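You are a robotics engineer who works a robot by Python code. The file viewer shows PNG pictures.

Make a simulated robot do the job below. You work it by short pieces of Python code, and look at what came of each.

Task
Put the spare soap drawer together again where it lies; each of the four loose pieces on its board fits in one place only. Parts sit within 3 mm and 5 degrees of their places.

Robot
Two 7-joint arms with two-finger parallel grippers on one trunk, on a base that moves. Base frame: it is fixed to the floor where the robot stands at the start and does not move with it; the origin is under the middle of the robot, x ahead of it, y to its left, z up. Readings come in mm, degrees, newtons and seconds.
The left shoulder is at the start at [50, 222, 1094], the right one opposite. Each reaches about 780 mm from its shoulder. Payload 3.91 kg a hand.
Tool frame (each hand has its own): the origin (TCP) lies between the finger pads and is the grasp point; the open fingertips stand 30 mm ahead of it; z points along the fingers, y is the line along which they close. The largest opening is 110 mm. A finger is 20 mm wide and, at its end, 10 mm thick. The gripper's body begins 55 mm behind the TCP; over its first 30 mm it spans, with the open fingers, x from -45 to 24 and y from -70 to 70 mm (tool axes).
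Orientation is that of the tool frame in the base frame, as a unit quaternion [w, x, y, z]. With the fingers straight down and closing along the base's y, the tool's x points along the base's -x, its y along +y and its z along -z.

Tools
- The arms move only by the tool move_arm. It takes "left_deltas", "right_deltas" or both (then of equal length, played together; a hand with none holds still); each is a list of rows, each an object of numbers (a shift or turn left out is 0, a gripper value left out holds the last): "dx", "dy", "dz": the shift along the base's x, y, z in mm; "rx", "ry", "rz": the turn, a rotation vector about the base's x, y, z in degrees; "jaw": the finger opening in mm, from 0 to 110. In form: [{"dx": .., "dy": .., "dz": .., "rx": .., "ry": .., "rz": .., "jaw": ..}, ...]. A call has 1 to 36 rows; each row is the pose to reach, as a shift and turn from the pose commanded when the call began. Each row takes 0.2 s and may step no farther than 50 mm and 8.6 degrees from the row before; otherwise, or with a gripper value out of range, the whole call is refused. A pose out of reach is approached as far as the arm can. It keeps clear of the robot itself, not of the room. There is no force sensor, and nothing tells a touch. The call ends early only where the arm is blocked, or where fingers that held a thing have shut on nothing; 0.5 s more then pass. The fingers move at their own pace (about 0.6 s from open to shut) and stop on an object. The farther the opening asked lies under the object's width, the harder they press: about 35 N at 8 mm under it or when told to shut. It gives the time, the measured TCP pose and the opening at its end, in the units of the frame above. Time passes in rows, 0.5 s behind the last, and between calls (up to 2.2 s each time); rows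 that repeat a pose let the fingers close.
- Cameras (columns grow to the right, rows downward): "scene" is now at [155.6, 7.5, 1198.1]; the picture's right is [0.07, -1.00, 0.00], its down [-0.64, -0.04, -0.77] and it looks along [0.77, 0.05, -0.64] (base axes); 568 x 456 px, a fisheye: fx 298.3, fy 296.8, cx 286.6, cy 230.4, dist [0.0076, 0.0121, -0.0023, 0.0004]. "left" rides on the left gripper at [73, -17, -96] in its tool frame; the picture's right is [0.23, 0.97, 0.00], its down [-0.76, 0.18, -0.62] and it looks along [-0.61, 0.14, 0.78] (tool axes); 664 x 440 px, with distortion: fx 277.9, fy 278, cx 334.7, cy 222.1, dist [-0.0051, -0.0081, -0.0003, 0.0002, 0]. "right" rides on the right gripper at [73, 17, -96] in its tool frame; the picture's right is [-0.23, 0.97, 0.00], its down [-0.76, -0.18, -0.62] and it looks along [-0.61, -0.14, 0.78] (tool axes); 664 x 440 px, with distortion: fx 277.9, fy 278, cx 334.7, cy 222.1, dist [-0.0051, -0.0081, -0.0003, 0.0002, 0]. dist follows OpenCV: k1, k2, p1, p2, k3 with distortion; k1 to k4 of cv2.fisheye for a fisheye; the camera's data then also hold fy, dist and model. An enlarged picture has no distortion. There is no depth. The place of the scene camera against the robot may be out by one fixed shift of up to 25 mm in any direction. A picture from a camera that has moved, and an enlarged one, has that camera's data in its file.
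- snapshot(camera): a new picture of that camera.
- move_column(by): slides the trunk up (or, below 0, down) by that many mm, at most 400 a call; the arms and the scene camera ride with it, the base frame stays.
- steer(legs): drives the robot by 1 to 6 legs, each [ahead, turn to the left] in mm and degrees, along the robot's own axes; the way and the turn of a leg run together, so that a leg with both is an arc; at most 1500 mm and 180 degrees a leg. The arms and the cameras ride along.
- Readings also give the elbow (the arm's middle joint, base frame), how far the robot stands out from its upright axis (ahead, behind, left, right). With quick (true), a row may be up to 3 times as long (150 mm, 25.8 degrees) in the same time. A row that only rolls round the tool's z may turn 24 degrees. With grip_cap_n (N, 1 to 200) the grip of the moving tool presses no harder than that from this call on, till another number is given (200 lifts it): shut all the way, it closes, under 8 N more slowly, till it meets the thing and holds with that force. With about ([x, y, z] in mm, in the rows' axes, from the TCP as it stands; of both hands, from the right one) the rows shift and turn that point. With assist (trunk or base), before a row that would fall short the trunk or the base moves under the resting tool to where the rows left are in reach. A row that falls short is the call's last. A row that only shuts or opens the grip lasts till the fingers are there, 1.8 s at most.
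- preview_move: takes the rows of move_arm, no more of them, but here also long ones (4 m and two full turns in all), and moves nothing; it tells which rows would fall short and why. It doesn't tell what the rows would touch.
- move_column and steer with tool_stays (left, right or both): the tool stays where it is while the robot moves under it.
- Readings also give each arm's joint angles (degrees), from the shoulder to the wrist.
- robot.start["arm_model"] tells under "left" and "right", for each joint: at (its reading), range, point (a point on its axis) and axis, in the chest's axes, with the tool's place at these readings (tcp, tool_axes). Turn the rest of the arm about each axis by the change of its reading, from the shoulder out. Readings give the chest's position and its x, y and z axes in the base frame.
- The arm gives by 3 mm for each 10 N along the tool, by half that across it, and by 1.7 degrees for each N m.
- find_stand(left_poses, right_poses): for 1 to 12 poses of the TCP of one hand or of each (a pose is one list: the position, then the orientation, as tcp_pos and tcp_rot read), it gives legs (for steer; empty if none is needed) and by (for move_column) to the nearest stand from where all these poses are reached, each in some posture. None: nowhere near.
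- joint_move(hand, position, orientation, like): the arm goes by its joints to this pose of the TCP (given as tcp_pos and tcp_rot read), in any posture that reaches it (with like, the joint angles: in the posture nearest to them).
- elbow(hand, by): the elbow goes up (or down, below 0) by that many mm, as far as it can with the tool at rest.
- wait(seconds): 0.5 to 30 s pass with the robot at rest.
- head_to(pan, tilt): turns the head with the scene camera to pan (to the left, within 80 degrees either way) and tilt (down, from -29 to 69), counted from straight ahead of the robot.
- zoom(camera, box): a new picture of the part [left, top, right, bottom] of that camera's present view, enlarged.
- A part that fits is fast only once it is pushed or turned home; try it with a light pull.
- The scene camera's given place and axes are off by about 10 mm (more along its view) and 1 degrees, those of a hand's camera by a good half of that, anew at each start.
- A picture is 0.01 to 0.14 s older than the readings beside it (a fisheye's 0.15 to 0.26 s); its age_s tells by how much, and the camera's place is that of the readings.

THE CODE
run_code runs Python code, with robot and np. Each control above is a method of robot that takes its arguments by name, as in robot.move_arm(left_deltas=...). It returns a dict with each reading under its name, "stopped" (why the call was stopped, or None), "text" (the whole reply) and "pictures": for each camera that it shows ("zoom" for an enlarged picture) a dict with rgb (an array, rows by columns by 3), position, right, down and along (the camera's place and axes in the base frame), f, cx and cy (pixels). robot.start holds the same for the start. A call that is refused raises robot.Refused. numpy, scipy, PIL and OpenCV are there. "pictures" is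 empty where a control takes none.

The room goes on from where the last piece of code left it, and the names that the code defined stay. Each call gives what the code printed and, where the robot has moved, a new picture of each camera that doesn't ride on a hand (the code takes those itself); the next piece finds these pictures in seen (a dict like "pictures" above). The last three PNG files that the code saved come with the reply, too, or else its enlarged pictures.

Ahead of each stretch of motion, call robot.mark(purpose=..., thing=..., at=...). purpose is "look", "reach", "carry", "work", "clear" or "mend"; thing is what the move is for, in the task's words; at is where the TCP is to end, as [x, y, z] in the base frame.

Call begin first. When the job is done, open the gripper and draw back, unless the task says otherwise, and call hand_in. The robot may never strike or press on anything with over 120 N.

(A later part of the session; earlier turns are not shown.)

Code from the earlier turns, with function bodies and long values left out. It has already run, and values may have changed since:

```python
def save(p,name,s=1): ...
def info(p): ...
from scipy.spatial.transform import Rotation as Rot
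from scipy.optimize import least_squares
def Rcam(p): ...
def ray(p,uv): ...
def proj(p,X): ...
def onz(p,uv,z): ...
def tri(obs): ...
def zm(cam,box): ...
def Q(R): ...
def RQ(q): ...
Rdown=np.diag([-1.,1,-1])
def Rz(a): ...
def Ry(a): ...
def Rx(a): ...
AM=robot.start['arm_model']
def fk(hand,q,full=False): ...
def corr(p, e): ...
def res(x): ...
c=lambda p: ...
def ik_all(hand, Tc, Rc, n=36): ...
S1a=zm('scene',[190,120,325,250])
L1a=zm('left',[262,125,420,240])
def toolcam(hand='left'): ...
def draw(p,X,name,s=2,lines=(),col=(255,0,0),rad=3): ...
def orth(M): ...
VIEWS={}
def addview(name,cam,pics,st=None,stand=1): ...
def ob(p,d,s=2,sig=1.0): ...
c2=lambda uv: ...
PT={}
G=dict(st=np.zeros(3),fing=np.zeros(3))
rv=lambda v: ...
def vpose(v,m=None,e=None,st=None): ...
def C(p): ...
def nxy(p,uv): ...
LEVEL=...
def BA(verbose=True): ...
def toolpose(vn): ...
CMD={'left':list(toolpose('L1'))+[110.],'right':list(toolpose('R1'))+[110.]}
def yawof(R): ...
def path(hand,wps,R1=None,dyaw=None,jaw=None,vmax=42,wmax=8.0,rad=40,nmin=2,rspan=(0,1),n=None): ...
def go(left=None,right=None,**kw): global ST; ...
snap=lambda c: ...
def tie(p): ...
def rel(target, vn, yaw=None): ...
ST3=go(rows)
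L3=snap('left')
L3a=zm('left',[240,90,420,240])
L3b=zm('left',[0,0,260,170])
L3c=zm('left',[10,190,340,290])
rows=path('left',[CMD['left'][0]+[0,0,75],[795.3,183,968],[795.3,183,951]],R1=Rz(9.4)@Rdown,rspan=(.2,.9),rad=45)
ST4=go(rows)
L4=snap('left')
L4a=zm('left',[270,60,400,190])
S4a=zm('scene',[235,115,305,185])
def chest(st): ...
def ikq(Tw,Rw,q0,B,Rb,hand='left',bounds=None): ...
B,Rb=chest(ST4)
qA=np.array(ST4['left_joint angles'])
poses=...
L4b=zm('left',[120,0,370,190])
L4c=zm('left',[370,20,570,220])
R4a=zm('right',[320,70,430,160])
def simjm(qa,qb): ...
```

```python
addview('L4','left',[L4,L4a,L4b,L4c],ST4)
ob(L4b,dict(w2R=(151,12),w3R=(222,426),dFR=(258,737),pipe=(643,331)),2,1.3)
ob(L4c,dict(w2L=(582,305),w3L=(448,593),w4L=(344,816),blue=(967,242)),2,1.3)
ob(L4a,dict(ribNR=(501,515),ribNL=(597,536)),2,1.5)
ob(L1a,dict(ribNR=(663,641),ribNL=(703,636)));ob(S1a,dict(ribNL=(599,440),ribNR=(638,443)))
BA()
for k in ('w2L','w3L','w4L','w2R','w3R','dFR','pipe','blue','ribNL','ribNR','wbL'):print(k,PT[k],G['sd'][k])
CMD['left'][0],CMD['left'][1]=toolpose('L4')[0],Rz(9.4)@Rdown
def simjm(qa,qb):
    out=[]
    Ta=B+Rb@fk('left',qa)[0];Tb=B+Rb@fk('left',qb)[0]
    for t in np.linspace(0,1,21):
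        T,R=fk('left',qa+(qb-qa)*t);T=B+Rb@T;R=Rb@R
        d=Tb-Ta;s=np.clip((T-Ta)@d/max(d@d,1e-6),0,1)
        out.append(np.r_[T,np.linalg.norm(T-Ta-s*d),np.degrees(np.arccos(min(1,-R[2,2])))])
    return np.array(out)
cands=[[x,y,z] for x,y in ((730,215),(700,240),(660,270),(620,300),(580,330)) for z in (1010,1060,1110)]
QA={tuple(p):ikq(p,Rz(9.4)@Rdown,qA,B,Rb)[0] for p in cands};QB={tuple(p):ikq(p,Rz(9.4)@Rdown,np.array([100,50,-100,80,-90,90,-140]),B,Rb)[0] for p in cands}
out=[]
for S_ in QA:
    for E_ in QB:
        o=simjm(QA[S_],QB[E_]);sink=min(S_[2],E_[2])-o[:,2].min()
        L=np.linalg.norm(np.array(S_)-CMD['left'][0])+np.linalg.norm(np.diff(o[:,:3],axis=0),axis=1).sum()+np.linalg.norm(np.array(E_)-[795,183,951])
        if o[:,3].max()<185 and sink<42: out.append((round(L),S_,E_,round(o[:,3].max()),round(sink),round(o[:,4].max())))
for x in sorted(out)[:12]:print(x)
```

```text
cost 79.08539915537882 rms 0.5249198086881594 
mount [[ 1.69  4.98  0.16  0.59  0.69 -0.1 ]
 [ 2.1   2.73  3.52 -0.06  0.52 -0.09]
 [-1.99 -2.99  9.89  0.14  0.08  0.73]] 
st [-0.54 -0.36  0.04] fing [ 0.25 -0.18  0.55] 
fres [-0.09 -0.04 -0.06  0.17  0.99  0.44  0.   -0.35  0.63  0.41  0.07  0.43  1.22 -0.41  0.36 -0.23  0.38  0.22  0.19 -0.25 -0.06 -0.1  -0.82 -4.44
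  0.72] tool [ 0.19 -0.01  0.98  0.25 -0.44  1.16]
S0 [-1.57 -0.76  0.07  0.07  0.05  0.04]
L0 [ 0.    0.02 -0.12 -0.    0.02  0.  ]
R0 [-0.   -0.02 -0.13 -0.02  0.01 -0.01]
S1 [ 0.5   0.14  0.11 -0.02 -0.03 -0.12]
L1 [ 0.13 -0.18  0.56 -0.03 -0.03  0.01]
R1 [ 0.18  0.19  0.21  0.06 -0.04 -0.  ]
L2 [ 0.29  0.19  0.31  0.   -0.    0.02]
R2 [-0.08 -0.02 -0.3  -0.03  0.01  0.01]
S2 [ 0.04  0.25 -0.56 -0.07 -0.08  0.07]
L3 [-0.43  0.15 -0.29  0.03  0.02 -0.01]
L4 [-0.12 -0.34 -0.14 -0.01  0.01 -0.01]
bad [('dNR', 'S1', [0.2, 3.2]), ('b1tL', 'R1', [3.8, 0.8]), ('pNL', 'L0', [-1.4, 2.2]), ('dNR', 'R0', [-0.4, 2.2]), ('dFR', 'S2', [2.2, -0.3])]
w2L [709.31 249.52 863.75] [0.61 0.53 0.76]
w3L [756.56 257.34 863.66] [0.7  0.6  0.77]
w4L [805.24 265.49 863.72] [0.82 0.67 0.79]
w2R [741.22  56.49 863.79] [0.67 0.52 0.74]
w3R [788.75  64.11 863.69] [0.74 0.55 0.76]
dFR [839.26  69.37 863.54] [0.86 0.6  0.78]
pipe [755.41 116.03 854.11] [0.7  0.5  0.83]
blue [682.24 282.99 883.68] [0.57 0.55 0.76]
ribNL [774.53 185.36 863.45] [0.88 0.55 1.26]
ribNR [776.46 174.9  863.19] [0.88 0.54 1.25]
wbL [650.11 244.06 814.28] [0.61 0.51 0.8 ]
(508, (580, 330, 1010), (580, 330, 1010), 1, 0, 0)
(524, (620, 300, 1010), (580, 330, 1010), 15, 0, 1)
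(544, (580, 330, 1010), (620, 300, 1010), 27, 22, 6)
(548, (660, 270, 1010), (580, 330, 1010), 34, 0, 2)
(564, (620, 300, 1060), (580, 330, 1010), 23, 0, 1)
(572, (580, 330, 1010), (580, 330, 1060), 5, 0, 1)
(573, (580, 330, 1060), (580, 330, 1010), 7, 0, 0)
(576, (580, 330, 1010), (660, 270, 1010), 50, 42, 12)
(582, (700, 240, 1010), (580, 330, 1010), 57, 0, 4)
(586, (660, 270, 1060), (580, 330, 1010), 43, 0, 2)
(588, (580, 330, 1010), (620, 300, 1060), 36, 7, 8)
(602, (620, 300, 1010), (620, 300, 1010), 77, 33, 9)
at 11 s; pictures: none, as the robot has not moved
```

```python
for k in QA: print(k,QA[k].round(0),QB[k].round(0))
def ikfix(Tw,Rw,q0,i,val):
    Tc=Rb.T@(np.array(Tw)-B);Rc=Rb.T@Rw
    def f(q):
        T,R=fk('left',q); return np.r_[(T-Tc),Rot.from_matrix(R@Rc.T).as_rotvec()*300,(q[i]-val)]
    s=least_squares(f,q0,max_nfev=60);return s.x,s.cost
out=[]
lo,hi=np.array(AM['left']['range']).T
for x,y in ((730,215),(700,240),(660,270),(620,300)):
  for z in (1010,1050):
    for q1 in (50,70,90,110,130):
        qb,cst=ikfix([x,y,z],Rz(9.4)@Rdown,np.array([q1,60,-q1,90,-90,90,-140.]),0,q1)
        if cst>.1 or qb[1]>88 or np.minimum(qb-lo,hi-qb).min()<8: continue
        for S_ in QA:
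            o=simjm(QA[S_],qb);sink=min(S_[2],z)-o[:,2].min()
            L=np.linalg.norm(np.array(S_)-CMD['left'][0])+np.linalg.norm(np.diff(o[:,:3],axis=0),axis=1).sum()+np.linalg.norm(np.array([x,y,z])-[795,183,951])
            if o[:,3].max()<185 and sink<42: out.append((round(L),S_,(x,y,z),qb.round().tolist(),round(o[:,3].max()),round(sink),round(o[:,4].max())))
for x in sorted(out)[:25]:print(x)
```

```text
(730, 215, 1010) [ -56.  137.   37.   77.  -58.   70. -141.] [ 107.   52. -112.   77.  -78.   84. -136.]
(730, 215, 1060) [ -54.  136.   43.   75.  -60.   79. -141.] [ 115.   50. -116.   75.  -73.   88. -137.]
(730, 215, 1110) [ -52.  135.   50.   71.  -62.   88. -141.] [ 123.   47. -120.   71.  -68.   92. -139.]
(700, 240, 1010) [ -50.  131.   33.   86.  -61.   70. -140.] [ 110.   60. -113.   86.  -80.   85. -134.]
(700, 240, 1060) [ -47.  129.   39.   84.  -63.   79. -139.] [ 119.   58. -117.   84.  -75.   89. -135.]
(700, 240, 1110) [ -46.  129.   45.   80.  -63.   88. -140.] [ 127.   55. -122.   80.  -70.   93. -137.]
(660, 270, 1010) [ -41.  122.   27.   96.  -67.   71. -138.] [ 113.   69. -114.   96.  -82.   87. -133.]
(660, 270, 1060) [ -38.  120.   33.   94.  -67.   81. -138.] [ 124.   67. -119.   94.  -78.   92. -134.]
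(660, 270, 1110) [ -34.  122.   37.   91.  -64.   88. -139.] [ 133.   64. -124.   91.  -72.   96. -136.]
(620, 300, 1010) [ -29.  111.   21.  105.  -74.   76. -136.] [ 117.   80. -115.  105.  -85.   90. -134.]
(620, 300, 1060) [ -22.  113.   20.  103.  -70.   82. -138.] [ 130.   77. -122.  103.  -80.   96. -134.]
(620, 300, 1110) [ -16.  118.   20.   99.  -64.   87. -140.] [ 141.   74. -127.   99.  -75.  100. -135.]
(580, 330, 1010) [ -26.   90.   31.  112.  -88.   95. -136.] [  15.   91.  -10.  112.  -88.   94. -136.]
(580, 330, 1060) [   3.  111.   -4.  110.  -70.   82. -141.] [ 135.   88. -121.  110.  -84.  103. -136.]
(580, 330, 1110) [   4.  116.    0.  106.  -63.   87. -143.] [ 151.   84. -130.  106.  -79.  108. -136.]
(521, (580, 330, 1010), (620, 300, 1010), [70.0, 79.0, -62.0, 105.0, -92.0, 99.0, -134.0], 13, 13, 3)
(525, (580, 330, 1010), (620, 300, 1010), [90.0, 80.0, -85.0, 105.0, -89.0, 95.0, -134.0], 16, 16, 4)
(526, (580, 330, 1010), (620, 300, 1010), [50.0, 76.0, -38.0, 105.0, -96.0, 104.0, -134.0], 13, 11, 2)
(537, (580, 330, 1010), (620, 300, 1010), [110.0, 80.0, -107.0, 105.0, -86.0, 91.0, -134.0], 23, 20, 6)
(542, (580, 330, 1010), (660, 270, 1010), [70.0, 69.0, -59.0, 96.0, -96.0, 102.0, -133.0], 28, 27, 6)
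(545, (580, 330, 1010), (620, 300, 1050), [70.0, 77.0, -54.0, 103.0, -91.0, 107.0, -133.0], 7, 0, 3)
(545, (580, 330, 1010), (620, 300, 1050), [90.0, 79.0, -77.0, 103.0, -87.0, 102.0, -133.0], 11, 0, 4)
(546, (580, 330, 1010), (660, 270, 1010), [90.0, 71.0, -85.0, 96.0, -89.0, 95.0, -133.0], 33, 32, 8)
(547, (620, 300, 1010), (620, 300, 1010), [50.0, 76.0, -38.0, 105.0, -96.0, 104.0, -134.0], 64, 11, 2)
(555, (580, 330, 1010), (620, 300, 1050), [110.0, 79.0, -100.0, 103.0, -84.0, 98.0, -134.0], 21, 4, 6)
(561, (620, 300, 1010), (620, 300, 1010), [70.0, 79.0, -62.0, 105.0, -92.0, 99.0, -134.0], 69, 15, 4)
(566, (580, 330, 1010), (660, 270, 1050), [90.0, 70.0, -78.0, 95.0, -89.0, 102.0, -133.0], 28, 15, 8)
(567, (580, 330, 1010), (620, 300, 1010), [130.0, 78.0, -131.0, 105.0, -83.0, 87.0, -134.0], 37, 27, 8)
(568, (620, 300, 1010), (660, 270, 1010), [70.0, 69.0, -59.0, 96.0, -96.0, 102.0, -133.0], 72, 30, 6)
(570, (580, 330, 1010), (660, 270, 1010), [110.0, 70.0, -110.0, 96.0, -83.0, 88.0, -133.0], 47, 40, 11)
(572, (620, 300, 1010), (620, 300, 1050), [70.0, 77.0, -54.0, 103.0, -91.0, 107.0, -133.0], 67, 0, 4)
(578, (620, 300, 1010), (620, 300, 1010), [90.0, 80.0, -85.0, 105.0, -89.0, 95.0, -134.0], 74, 21, 6)
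(580, (620, 300, 1010), (660, 270, 1010), [90.0, 71.0, -85.0, 96.0, -89.0, 95.0, -133.0], 72, 38, 9)
(581, (580, 330, 1010), (620, 300, 1050), [130.0, 78.0, -123.0, 103.0, -81.0, 94.0, -134.0], 37, 10, 8)
(582, (580, 330, 1060), (620, 300, 1010), [50.0, 76.0, -38.0, 105.0, -96.0, 104.0, -134.0], 34, 1, 3)
(585, (580, 330, 1010), (660, 270, 1050), [110.0, 70.0, -103.0, 95.0, -83.0, 95.0, -133.0], 44, 22, 11)
(587, (620, 300, 1060), (620, 300, 1010), [50.0, 76.0, -38.0, 105.0, -96.0, 104.0, -134.0], 68, 3, 3)
(588, (620, 300, 1010), (620, 300, 1050), [90.0, 79.0, -77.0, 103.0, -87.0, 102.0, -133.0], 72, 0, 6)
(594, (580, 330, 1060), (620, 300, 1050), [70.0, 77.0, -54.0, 103.0, -91.0, 107.0, -133.0], 30, 15, 5)
(594, (660, 270, 1010), (620, 300, 1010), [50.0, 76.0, -38.0, 105.0, -96.0, 104.0, -134.0], 85, 10, 3)
at 11 s; pictures: none, as the robot has not moved
```

```python
qb,cst=ikfix([650,278,1045],Rz(9.4)@Rdown,np.array([80,70,-70,98,-90,100,-134.]),0,80);print(qb,cst)
rows=path('left',[[735,210,1010],[620,300,1025]],vmax=48)
print(robot.preview_move(left_deltas=rows)['text'])
robot.mark(purpose='mend',thing='teal divider',at=[650,278,1045])
r=go(rows)
o=simjm(np.array(r['left_joint angles']),qb);print(o[::2])
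try:
    r=robot.joint_move(hand='left',position=[650,278,1045],orientation=Q(Rz(9.4)@Rdown),like=qb.tolist());print(r['text'])
    CMD['left'][0]=np.array([650,278,1045.]);CMD['left'][1]=Rz(9.4)@Rdown
    rows=path('left',[[795.3,183.2,975],[795.3,183.2,951]],rad=45)
    print(robot.preview_move(left_deltas=rows+[dict(rows[-1],dz=rows[-1]['dz']-60)])['text'])
except robot.Refused as e: print('refused',e)
```

```text
[  80.     71.25  -65.97   97.25  -91.41  104.83 -132.77] 3.5666603949691973e-26
every row is in reach
left cmd [ 620.  300. 1025.] [9.4 0.  0. ] meas [620.0, 300.7, 1028.8] [ 9.29 -0.1  -0.24] w 10.9 
  q [-22.6, 115.0, 14.3, 104.1, -69.4, 75.0, -138.7] elbow [370.4, 436.7, 1287.9]
t 12.5 stopped None chest [149.6, -17.3, 1173.5] []
[[ 619.74  300.92 1029.28    0.      0.22]
 [ 612.76  333.14 1035.22   33.5     1.1 ]
 [ 604.94  355.48 1034.39   56.76    2.12]
 [ 598.93  367.69 1028.65   69.95    3.57]
 [ 596.44  370.31 1020.56   73.72    5.26]
 [ 598.21  364.53 1012.82   69.15    6.81]
 [ 604.11  352.12 1007.9    57.64    7.8 ]
 [ 613.36  335.13 1007.69   40.96    7.86]
 [ 624.86  315.76 1013.43   22.31    6.7 ]
 [ 637.45  296.1  1025.79   11.91    4.12]
 [ 650.    278.   1045.      0.      0.  ]]
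t: 16.5
left_tcp_pos: [651.4, 277.8, 1045.0]
left_tcp_rot: [-0.001, -0.083, 0.997, 0.0]
left_width: 10.9
left_joint angles: [78.0, 70.7, -63.2, 97.0, -92.1, 105.9, -132.8]
left_elbow: [420.8, 432.0, 1157.2]
right_tcp_pos: [528.7, -318.7, 1149.6]
right_tcp_rot: [0.098, -0.03, 0.895, 0.434]
right_width: 110.3
right_joint angles: [79.9, 62.8, -59.0, 94.7, -48.0, 83.1, -160.0]
right_elbow: [239.1, -529.8, 1156.3]
trunk travel left (down, up): [-416.0, 67.0]
robot x, y, heading: [150.5, -14.4, -12.7]
stands out: [490.0, 293.0, 561.0, 547.0]
chest position: [149.6, -17.2, 1172.8]
chest axes: [[0.9756, -0.2195, 0.0], [0.2195, 0.9756, 0.0], [0.0, 0.0, 1.0]]
head pan, tilt: [27.9, 50.1]
every row is in reach
at 16 s; pictures: scene
```

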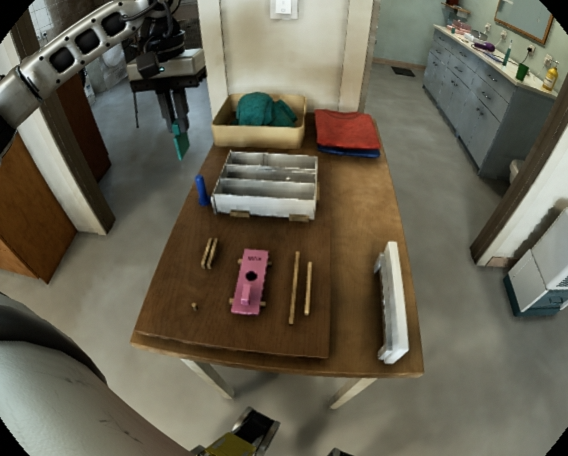

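```python
ST5=r
L5=snap('left');L5a=zm('left',[100,50,400,250]);save(L5a,'L5a.png',2)
robot.mark(purpose='carry',thing='teal divider',at=[795.3,183.2,896.5])
ST6=go(rows)
L6=snap('left');L6a=zm('left',[270,60,400,190]);S6a=zm('scene',[235,115,305,185]);R6a=zm('right',[320,70,430,160]);L6b=zm('left',[80,0,480,210])
save(L6a,'L6a.png',2);save(L6b,'L6b.png',2)
```

```text
left cmd [795.3 183.2 951. ] [9.4 0.  0. ] meas [795.2, 181.9, 951.5] [9.52 0.11 0.01] w 10.9 
  q [78.5, 35.0, -70.2, 49.1, -105.8, 93.7, -145.9] elbow [526.0, 283.3, 1129.1]
t 18.3 stopped None chest [149.6, -17.3, 1172.8] []
at 18 s; pictures: scene, L5a.png, L6a.png, L6b.png
```

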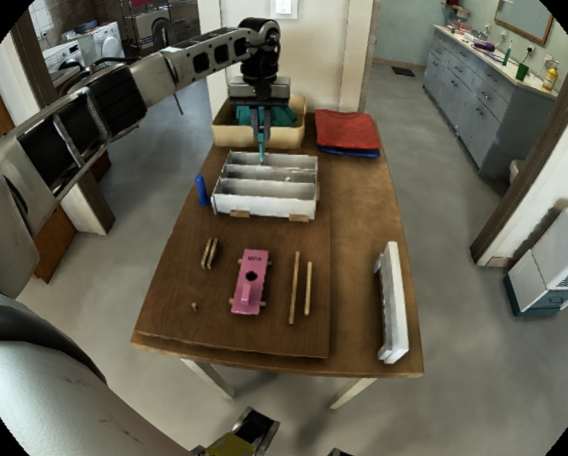

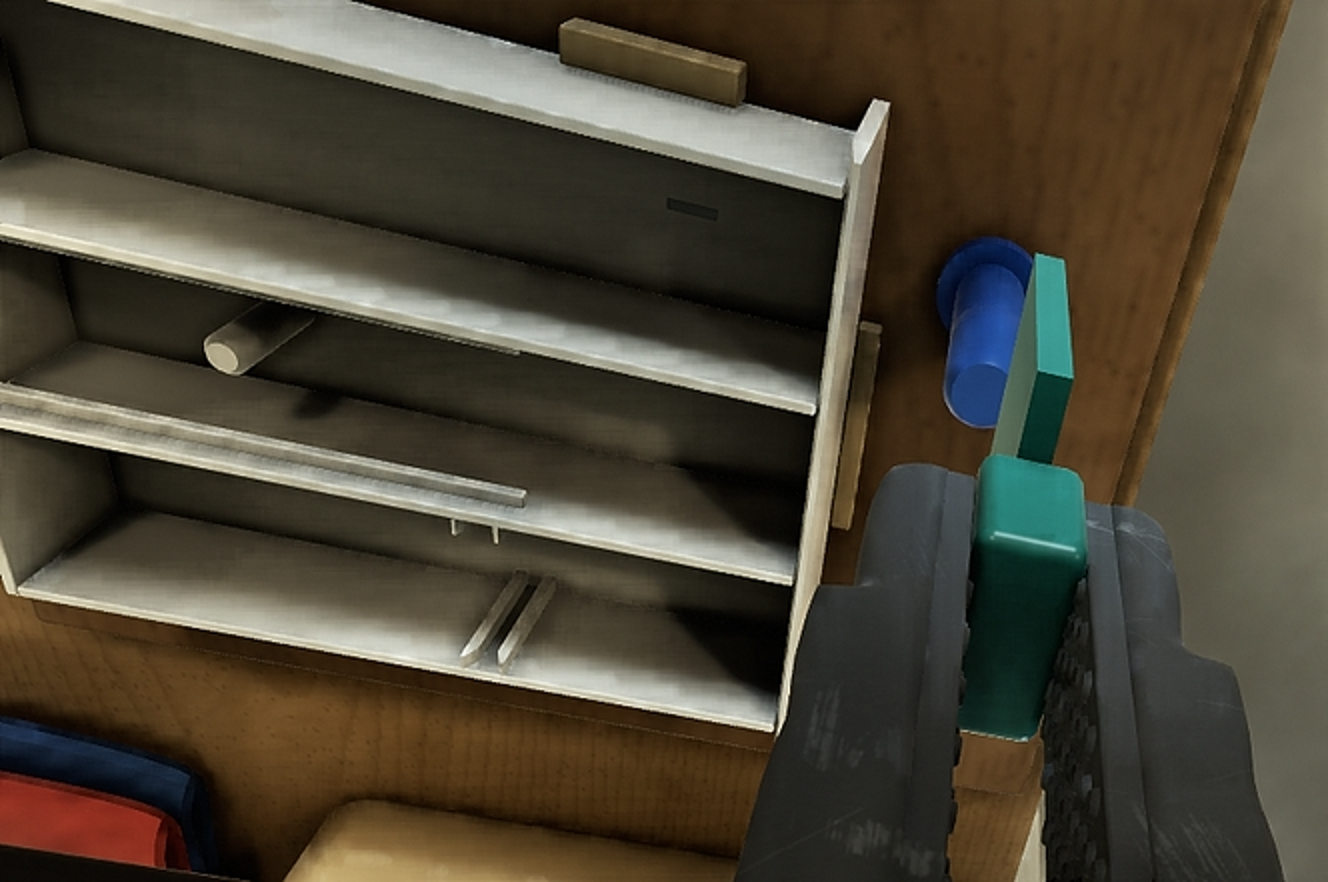

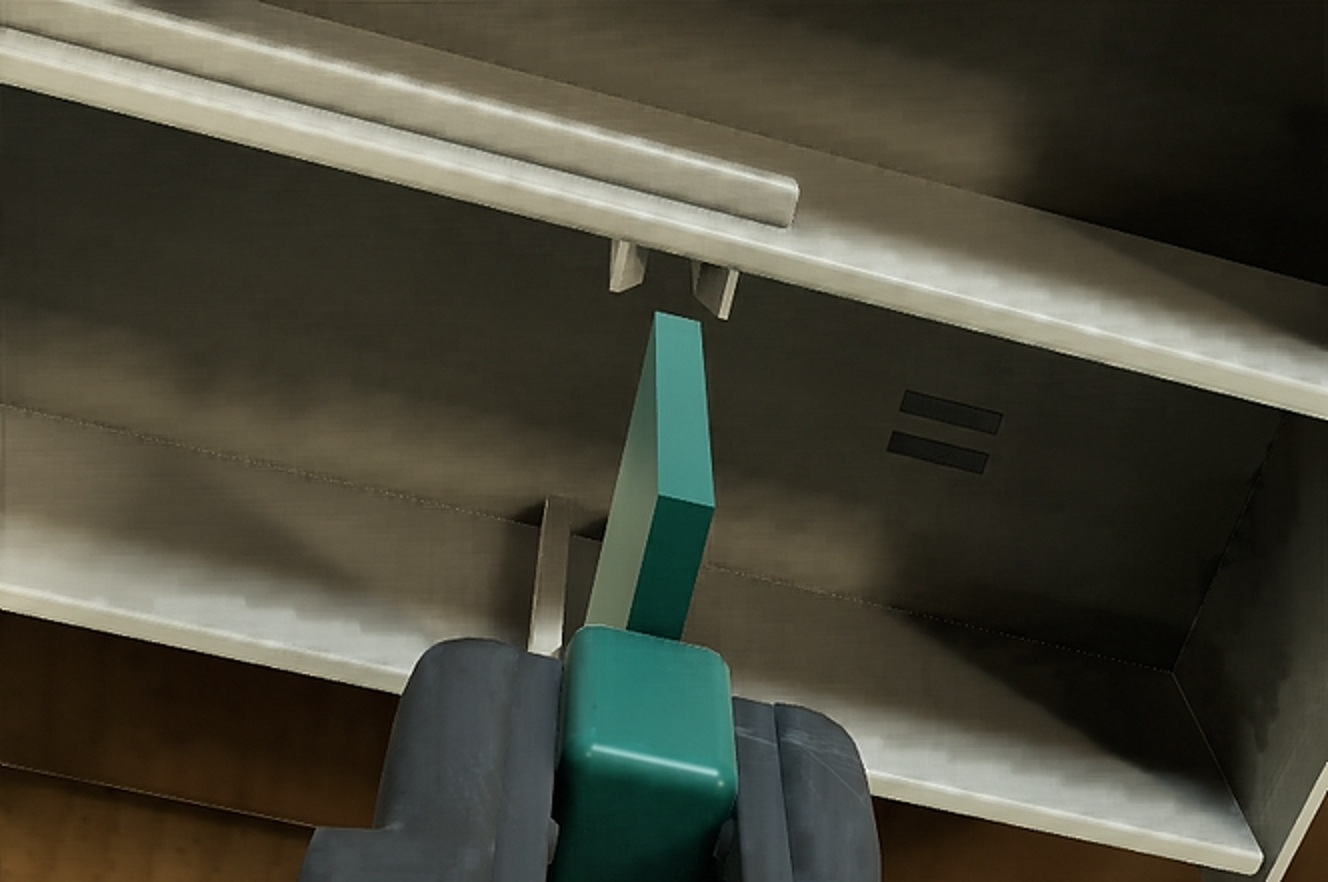

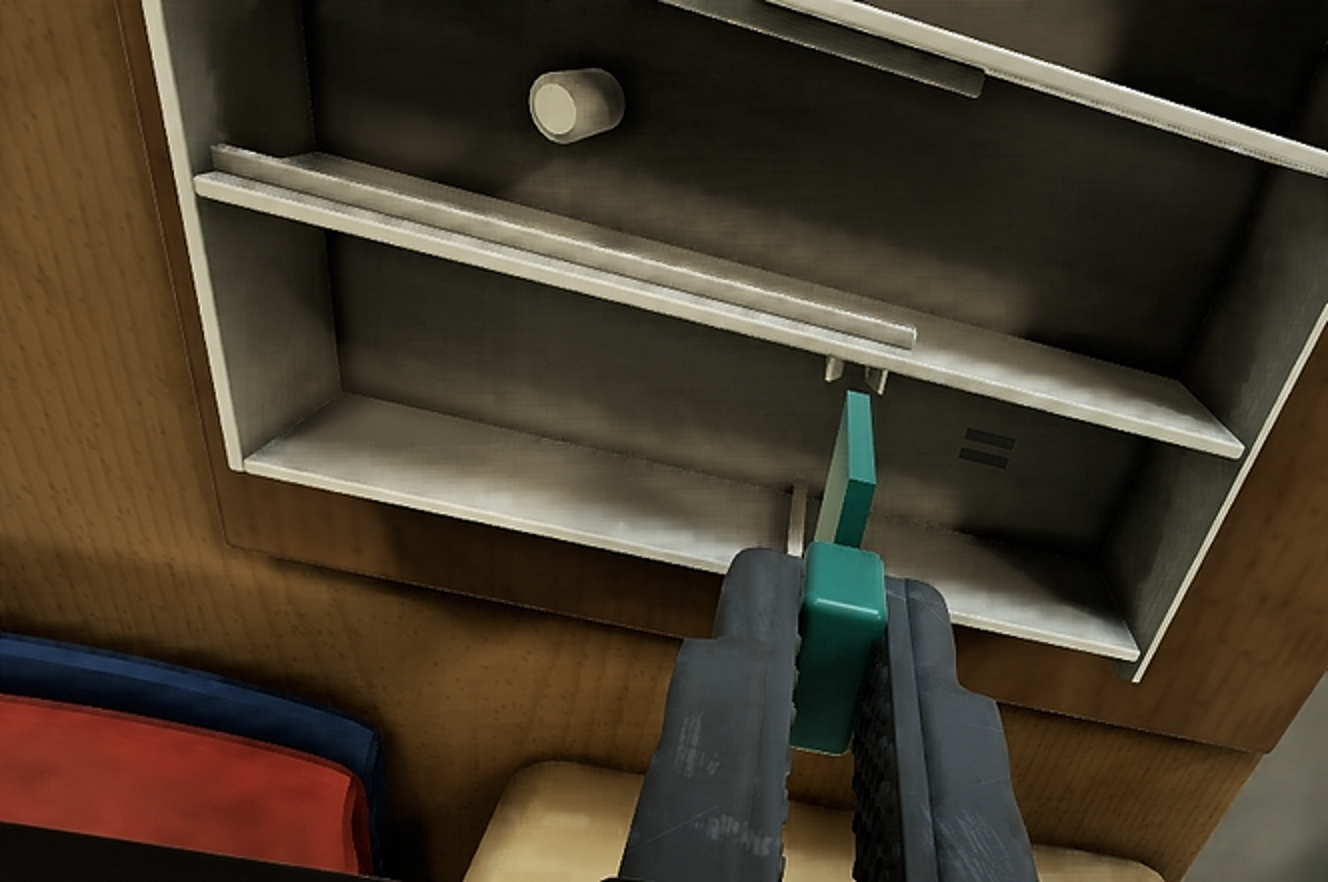

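```python
addview('L5','left',[L5,L5a],ST5);addview('L6','left',[L6,L6a,L6b],ST6)
ob(L5a,dict(w1L=(842,194),w2L=(814,411),w3L=(792,582),w4L=(773,728),pipe=(221,357),wbL=(890,102),wbR=(874,98),ribNL=(496,544),ribNR=(454,535),dFR=(8,593),b1bL=(746,61),b1bR=(572,17),ledgeF=(524,508)))
ob(L6b,dict(w3R=(196,185),dFR=(230,469),pipe=(553,109),w3L=(1241,452),w4L=(1137,656),w4R=(245,466)))
ob(L6a,dict(ribNR=(612,292),ribNL=(724,319),ledgeF=(792,229)),2,1.5)
ob(L4b,dict(w4R=(275,735)));ob(L5a,dict(w4R=(19,592)))
LEVEL[0].append('w4R')
BA()
def drawerframe():
    global DO,DR,DY
    a_=[PT[f'w{i}L']-PT[f'w{i}R'] for i in (2,3,4)];v=np.mean(a_,0);DY=np.degrees(np.arctan2(v[1],v[0]))-90
    DR=Rz(DY);DO=(PT['w2R']+PT['w3R'])/2
drawerframe();D=lambda X:(np.array(X)-DO)@DR;W=lambda X:np.array(X)@DR.T+DO
print(DY,DO)
for k in ('w1L','w2L','w3L','w4L','w2R','w3R','w4R','dFR','dNR','pipe','blue','ribNL','ribNR','wbL','wbR','wsL','wsR','ledgeF'):print(k,D(PT[k]))
T6,R6=toolpose('L6');print('tcp',D(T6),yawof(R6))
T3,R3=toolpose('L3')
for k in ('tNL','tNR','tFR'): x=R3.T@(PT[k]-T3);print(k,x,D(T6+R6@x))
print([D(onz(C(L6a),c2(uv),T6[2]-33)) for uv in ((659,496),(715,507))],[D(onz(C(L6a),c2(uv),T6[2]-77)) for uv in ((655,312),(700,322))])
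save(S6a,'S6a.png',2);save(R6a,'R6a.png',2)
```

```text
cost 84.27185327921245 rms 0.515382310366588 
mount [[ 1.61  4.9   0.08  0.57  0.72 -0.06]
 [ 2.17  2.75  3.52 -0.05  0.49 -0.05]
 [-2.13 -3.2   9.78  0.13  0.04  0.77]] 
st [-0.5  -0.2   0.04] fing [ 0.24 -0.18  0.55] 
fres [-0.17  0.17 -0.02  0.16  1.22  0.51  0.03 -0.26  0.52  0.22  0.12  0.4   1.07 -0.34  0.48 -0.1   0.29  0.31  0.15 -0.37 -0.13 -0.14 -0.85 -4.48
  0.7 ] tool [ 0.19  0.02  0.92  0.26 -0.41  1.11]
S0 [-1.58 -0.84  0.1   0.07  0.05  0.05]
L0 [ 0.03  0.01 -0.09 -0.    0.01  0.  ]
R0 [-0.03 -0.01 -0.14 -0.02  0.01 -0.  ]
S1 [ 0.49  0.11  0.05 -0.01 -0.03 -0.13]
L1 [ 0.21 -0.23  0.56 -0.04 -0.03  0.  ]
R1 [ 0.16  0.18  0.2   0.06 -0.03 -0.  ]
L2 [ 0.41  0.09  0.3   0.   -0.    0.02]
R2 [-0.04 -0.04 -0.28 -0.03  0.01  0.  ]
S2 [ 0.04  0.37 -0.53 -0.08 -0.08  0.06]
L3 [-0.33  0.05 -0.31  0.02  0.01 -0.01]
L4 [ 0.01 -0.61 -0.26 -0.02  0.01 -0.02]
L5 [-0.54  0.15 -0.13  0.01  0.02 -0.  ]
L6 [ 0.06  0.3   0.26  0.01 -0.01  0.01]
bad [('dNR', 'S1', [0.2, 3.2]), ('b1tL', 'R1', [3.8, 0.8]), ('pNL', 'L0', [-1.5, 2.3]), ('dNR', 'R0', [-0.4, 2.2]), ('dFR', 'S2', [2.1, -0.2])]
9.373873838360979 [764.95  60.01 863.59]
w1L [-73.33 195.95  -0.1 ]
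w2L [-23.82 195.82   0.01]
w3L [ 24.02 195.79  -0.08]
w4L [ 73.36 195.81  -0.04]
w2R [-24.02   0.11   0.06]
w3R [24.02 -0.11 -0.06]
w4R [73.56 -0.19 -0.05]
dFR [74.79 -3.24 -0.21]
dNR [-74.28  -3.39   0.04]
pipe [-0.15 56.45 -9.64]
blue [-45.1  233.23  20.01]
ribNL [ 29.79 121.75   0.19]
ribNR [ 30.02 111.14  -0.28]
wbL [-83.17 200.1  -49.4 ]
wbR [-83.3  196.17 -49.19]
wsL [-83.05 200.24  -5.58]
wsR [-83.05 196.51  -5.63]
ledgeF [ 22.18 126.58  -6.33]
tcp [ 49.81 116.72  87.34] [9.43 0.   0.1 ]
tNL [22.5   1.2  32.68] [ 27.3  117.95  54.66]
tNR [22.29 -2.47 32.99] [ 27.52 114.29  54.34]
tFR [-22.51  -2.43  32.41] [ 72.32 114.38  54.93]
[array([ 27.63, 114.68,  54.34]), array([ 27.49, 118.66,  54.34])] [array([ 27.9 , 114.67,  10.34]), array([ 27.8 , 118.72,  10.34])]
at 18 s; pictures: S6a.png, R6a.png
```

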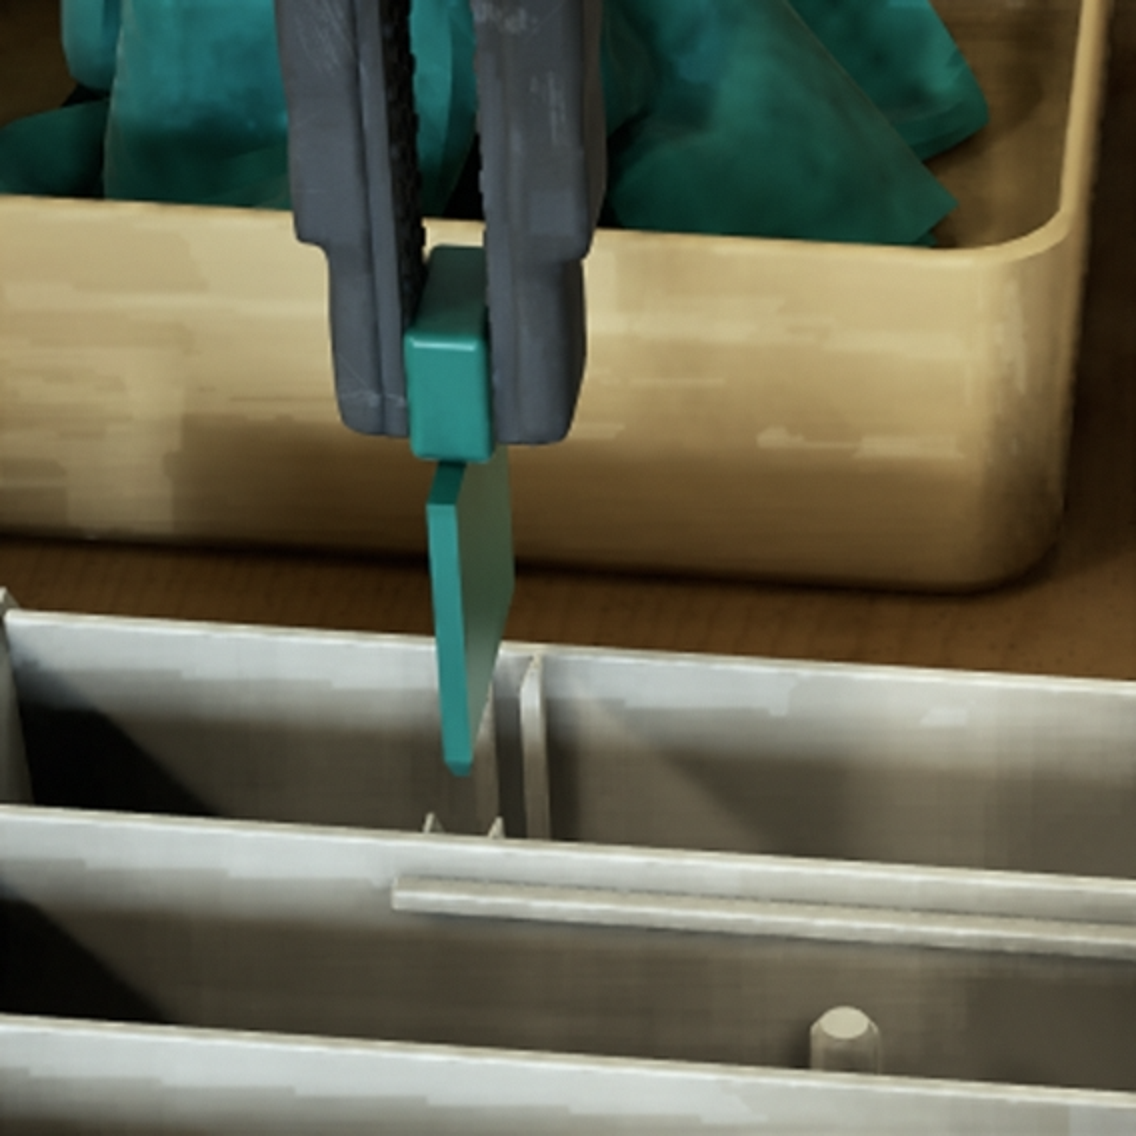

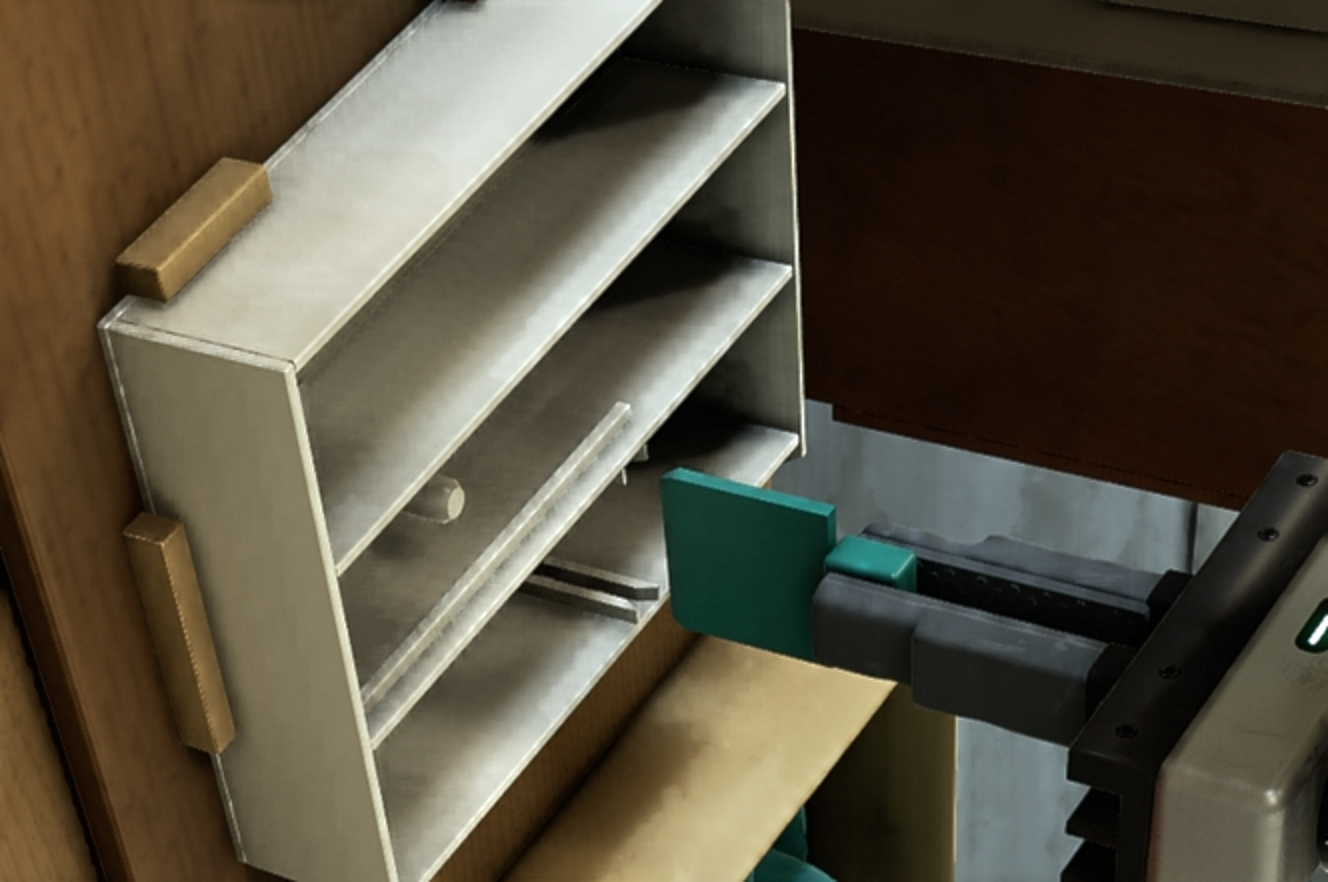

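```python
fl=tri([(C(L6b),c2((346,391))),(C(L4b),c2((395,623))),(C(L5a),c2((120,502))),(C(L1a),c2((309,708)))]);print('floor',D(fl[0]),fl[1])
def drow(u=0,v=0,z=0,**k):
    d=DR@np.array([u,v,z],float);return dict(dx=float(d[0]),dy=float(d[1]),dz=float(d[2]),**k)
zs=[-3,-8,-14,-24,-36,-46,-52,-55,-57.5]
rows=[drow(-1.3,-0.25,z) for z in zs]
robot.mark(purpose='work',thing='teal divider',at=W([48.6,116.45,33]).tolist())
ST7=go(rows)
L7=snap('left');L7a=zm('left',[270,60,400,190]);S7a=zm('scene',[235,115,305,185]);R7a=zm('right',[320,70,430,160]);L7b=zm('left',[0,0,560,280])
save(L7a,'L7a.png',2);save(R7a,'R7a.png',2);save(S7a,'S7a.png',2)
print(D(ST7['left_tcp_pos']),D(CMD['left'][0]))
```

```text
floor [ 72.38  -0.74 -47.96] [0.6, 0.6, 0.8, 0.5]
left cmd [794.06 182.74 893.5 ] [9.4 0.  0. ] meas [794.8, 183.0, 896.4] [9.52 0.11 0.01] w 10.9 
  q [73.6, 33.3, -71.2, 45.6, -106.4, 87.4, -147.4] elbow [521.4, 277.8, 1105.7]
t 20.3 stopped None chest [148.3, -17.3, 1171.9] []
[ 49.48 116.49  32.81] [ 48.71 116.36  29.91]
at 20 s; pictures: scene, L7a.png, R7a.png, S7a.png
```

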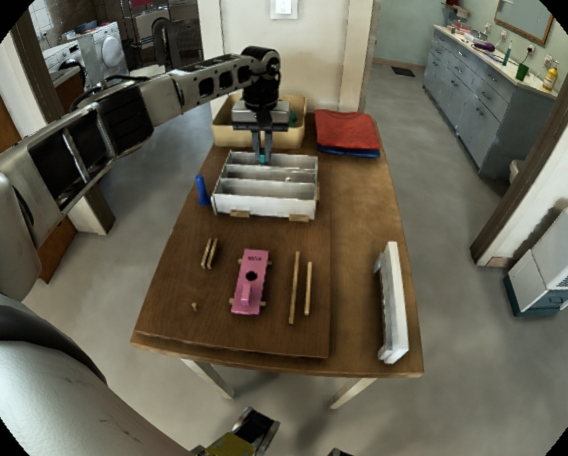

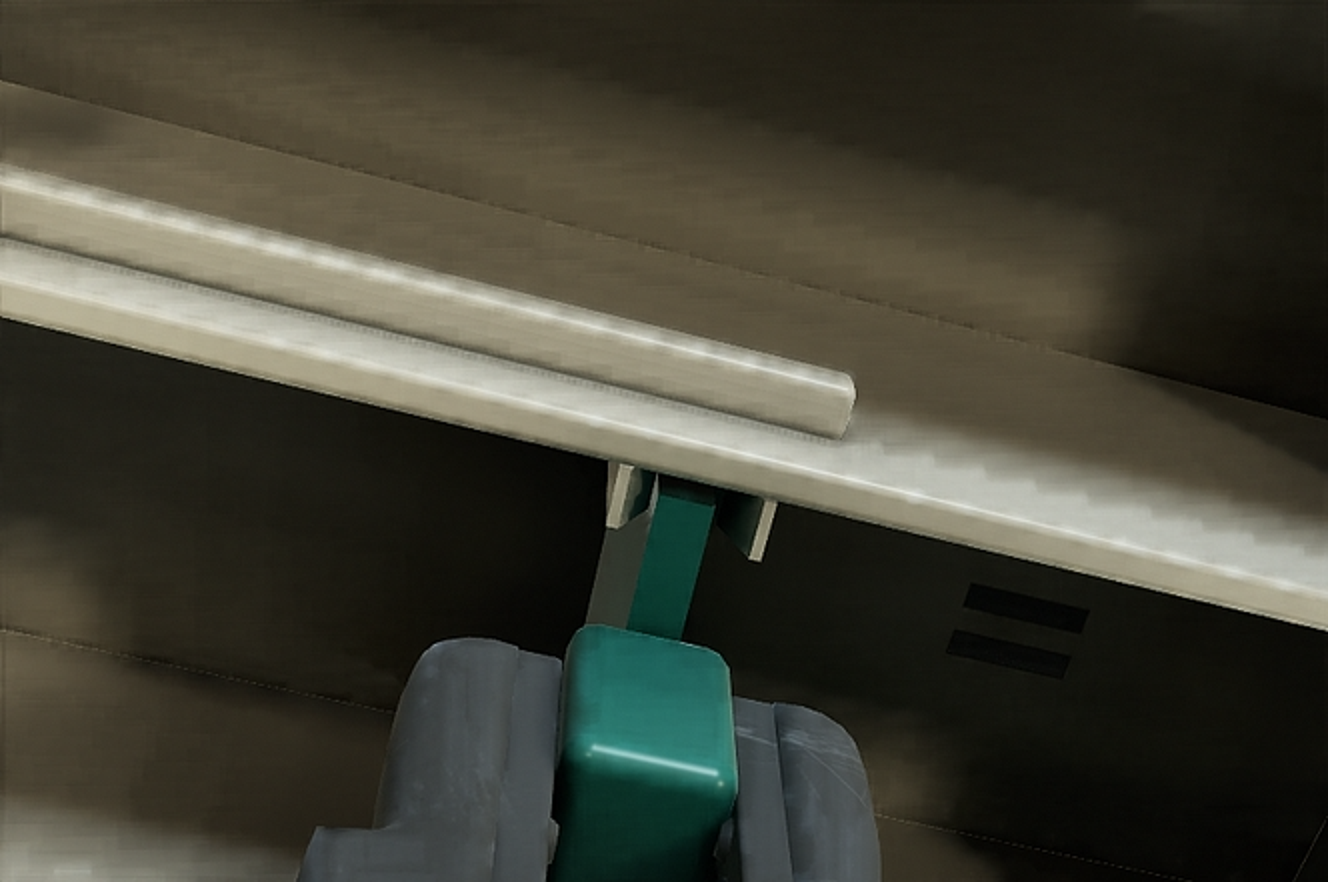

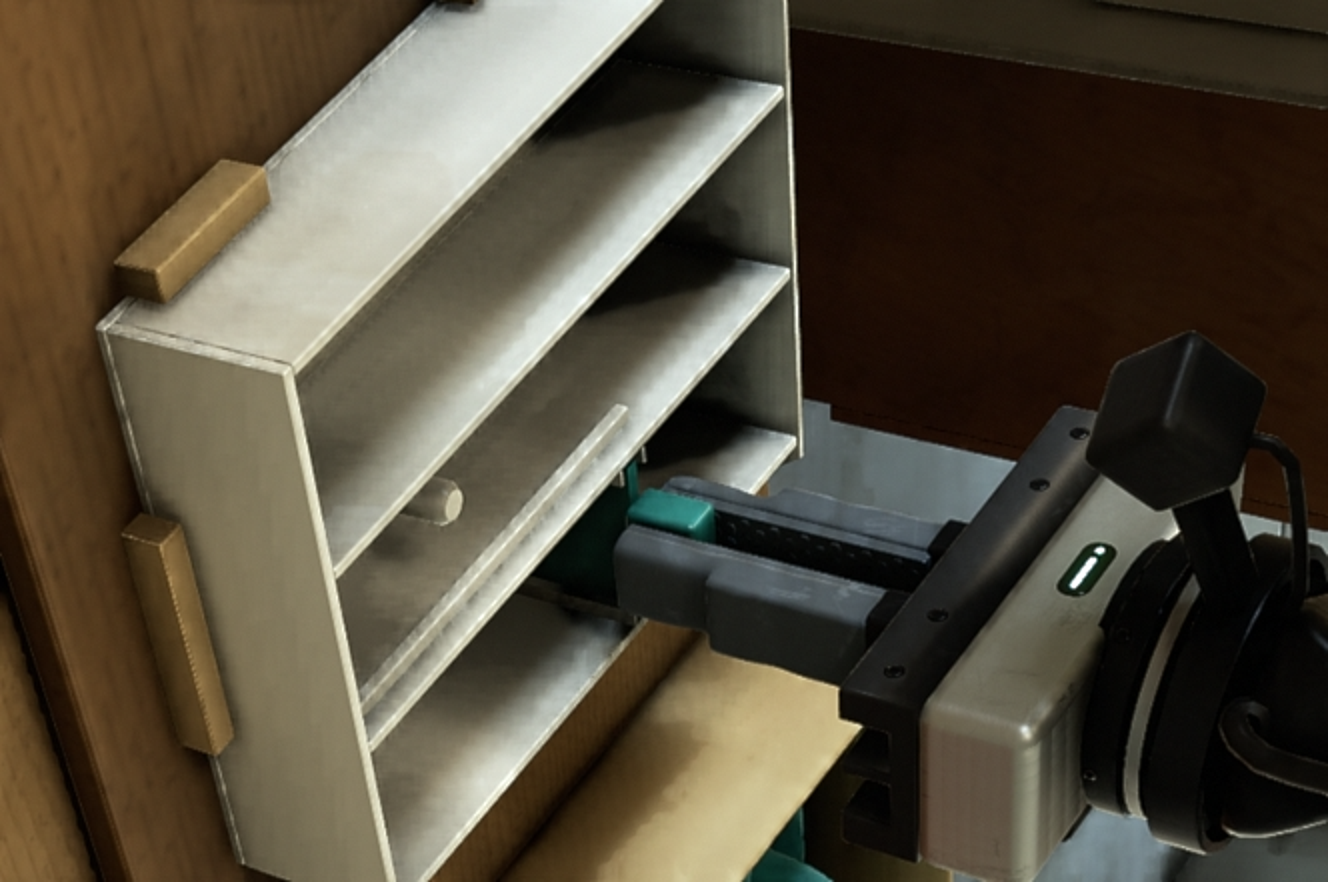

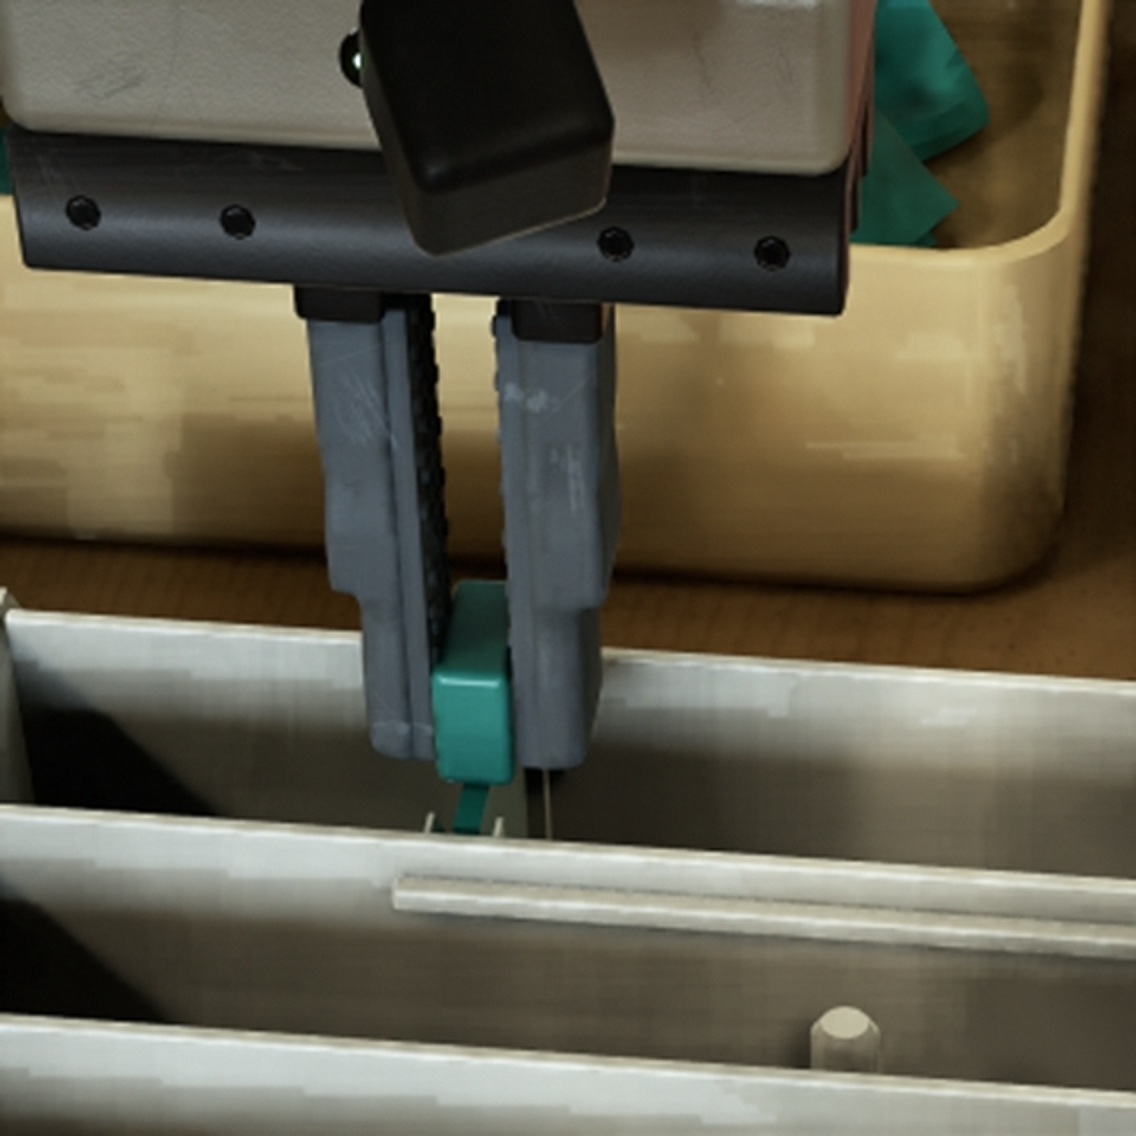

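```python
robot.mark(purpose='work',thing='teal divider',at=W([48.6,116.45,35]).tolist())
ST8=go([drow(z=3),drow(z=5)])
L8a=zm('left',[270,60,400,190]);S8a=zm('scene',[235,115,305,185]);R8a=zm('right',[320,70,430,160])
save(L8a,'L8a.png',2);save(np.hstack([S7a['rgb'][250:,100:400],S8a['rgb'][250:,100:400]]),'S8a.png',2);save(L7b,'L7b.png',2)
print(D(ST8['left_tcp_pos']),D(CMD['left'][0]))
```

```text
left cmd [794.06 182.74 898.5 ] [9.4 0.  0. ] meas [794.5, 182.7, 898.2] [9.52 0.23 0.02] w 10.9 
  q [73.7, 33.2, -71.3, 45.4, -106.4, 87.5, -147.5] elbow [521.4, 277.8, 1105.7]
t 20.9 stopped None chest [148.8, -17.2, 1171.6] []
[ 49.14 116.24  34.61] [ 48.71 116.36  34.91]
at 21 s; pictures: scene, L8a.png, S8a.png, L7b.png
```

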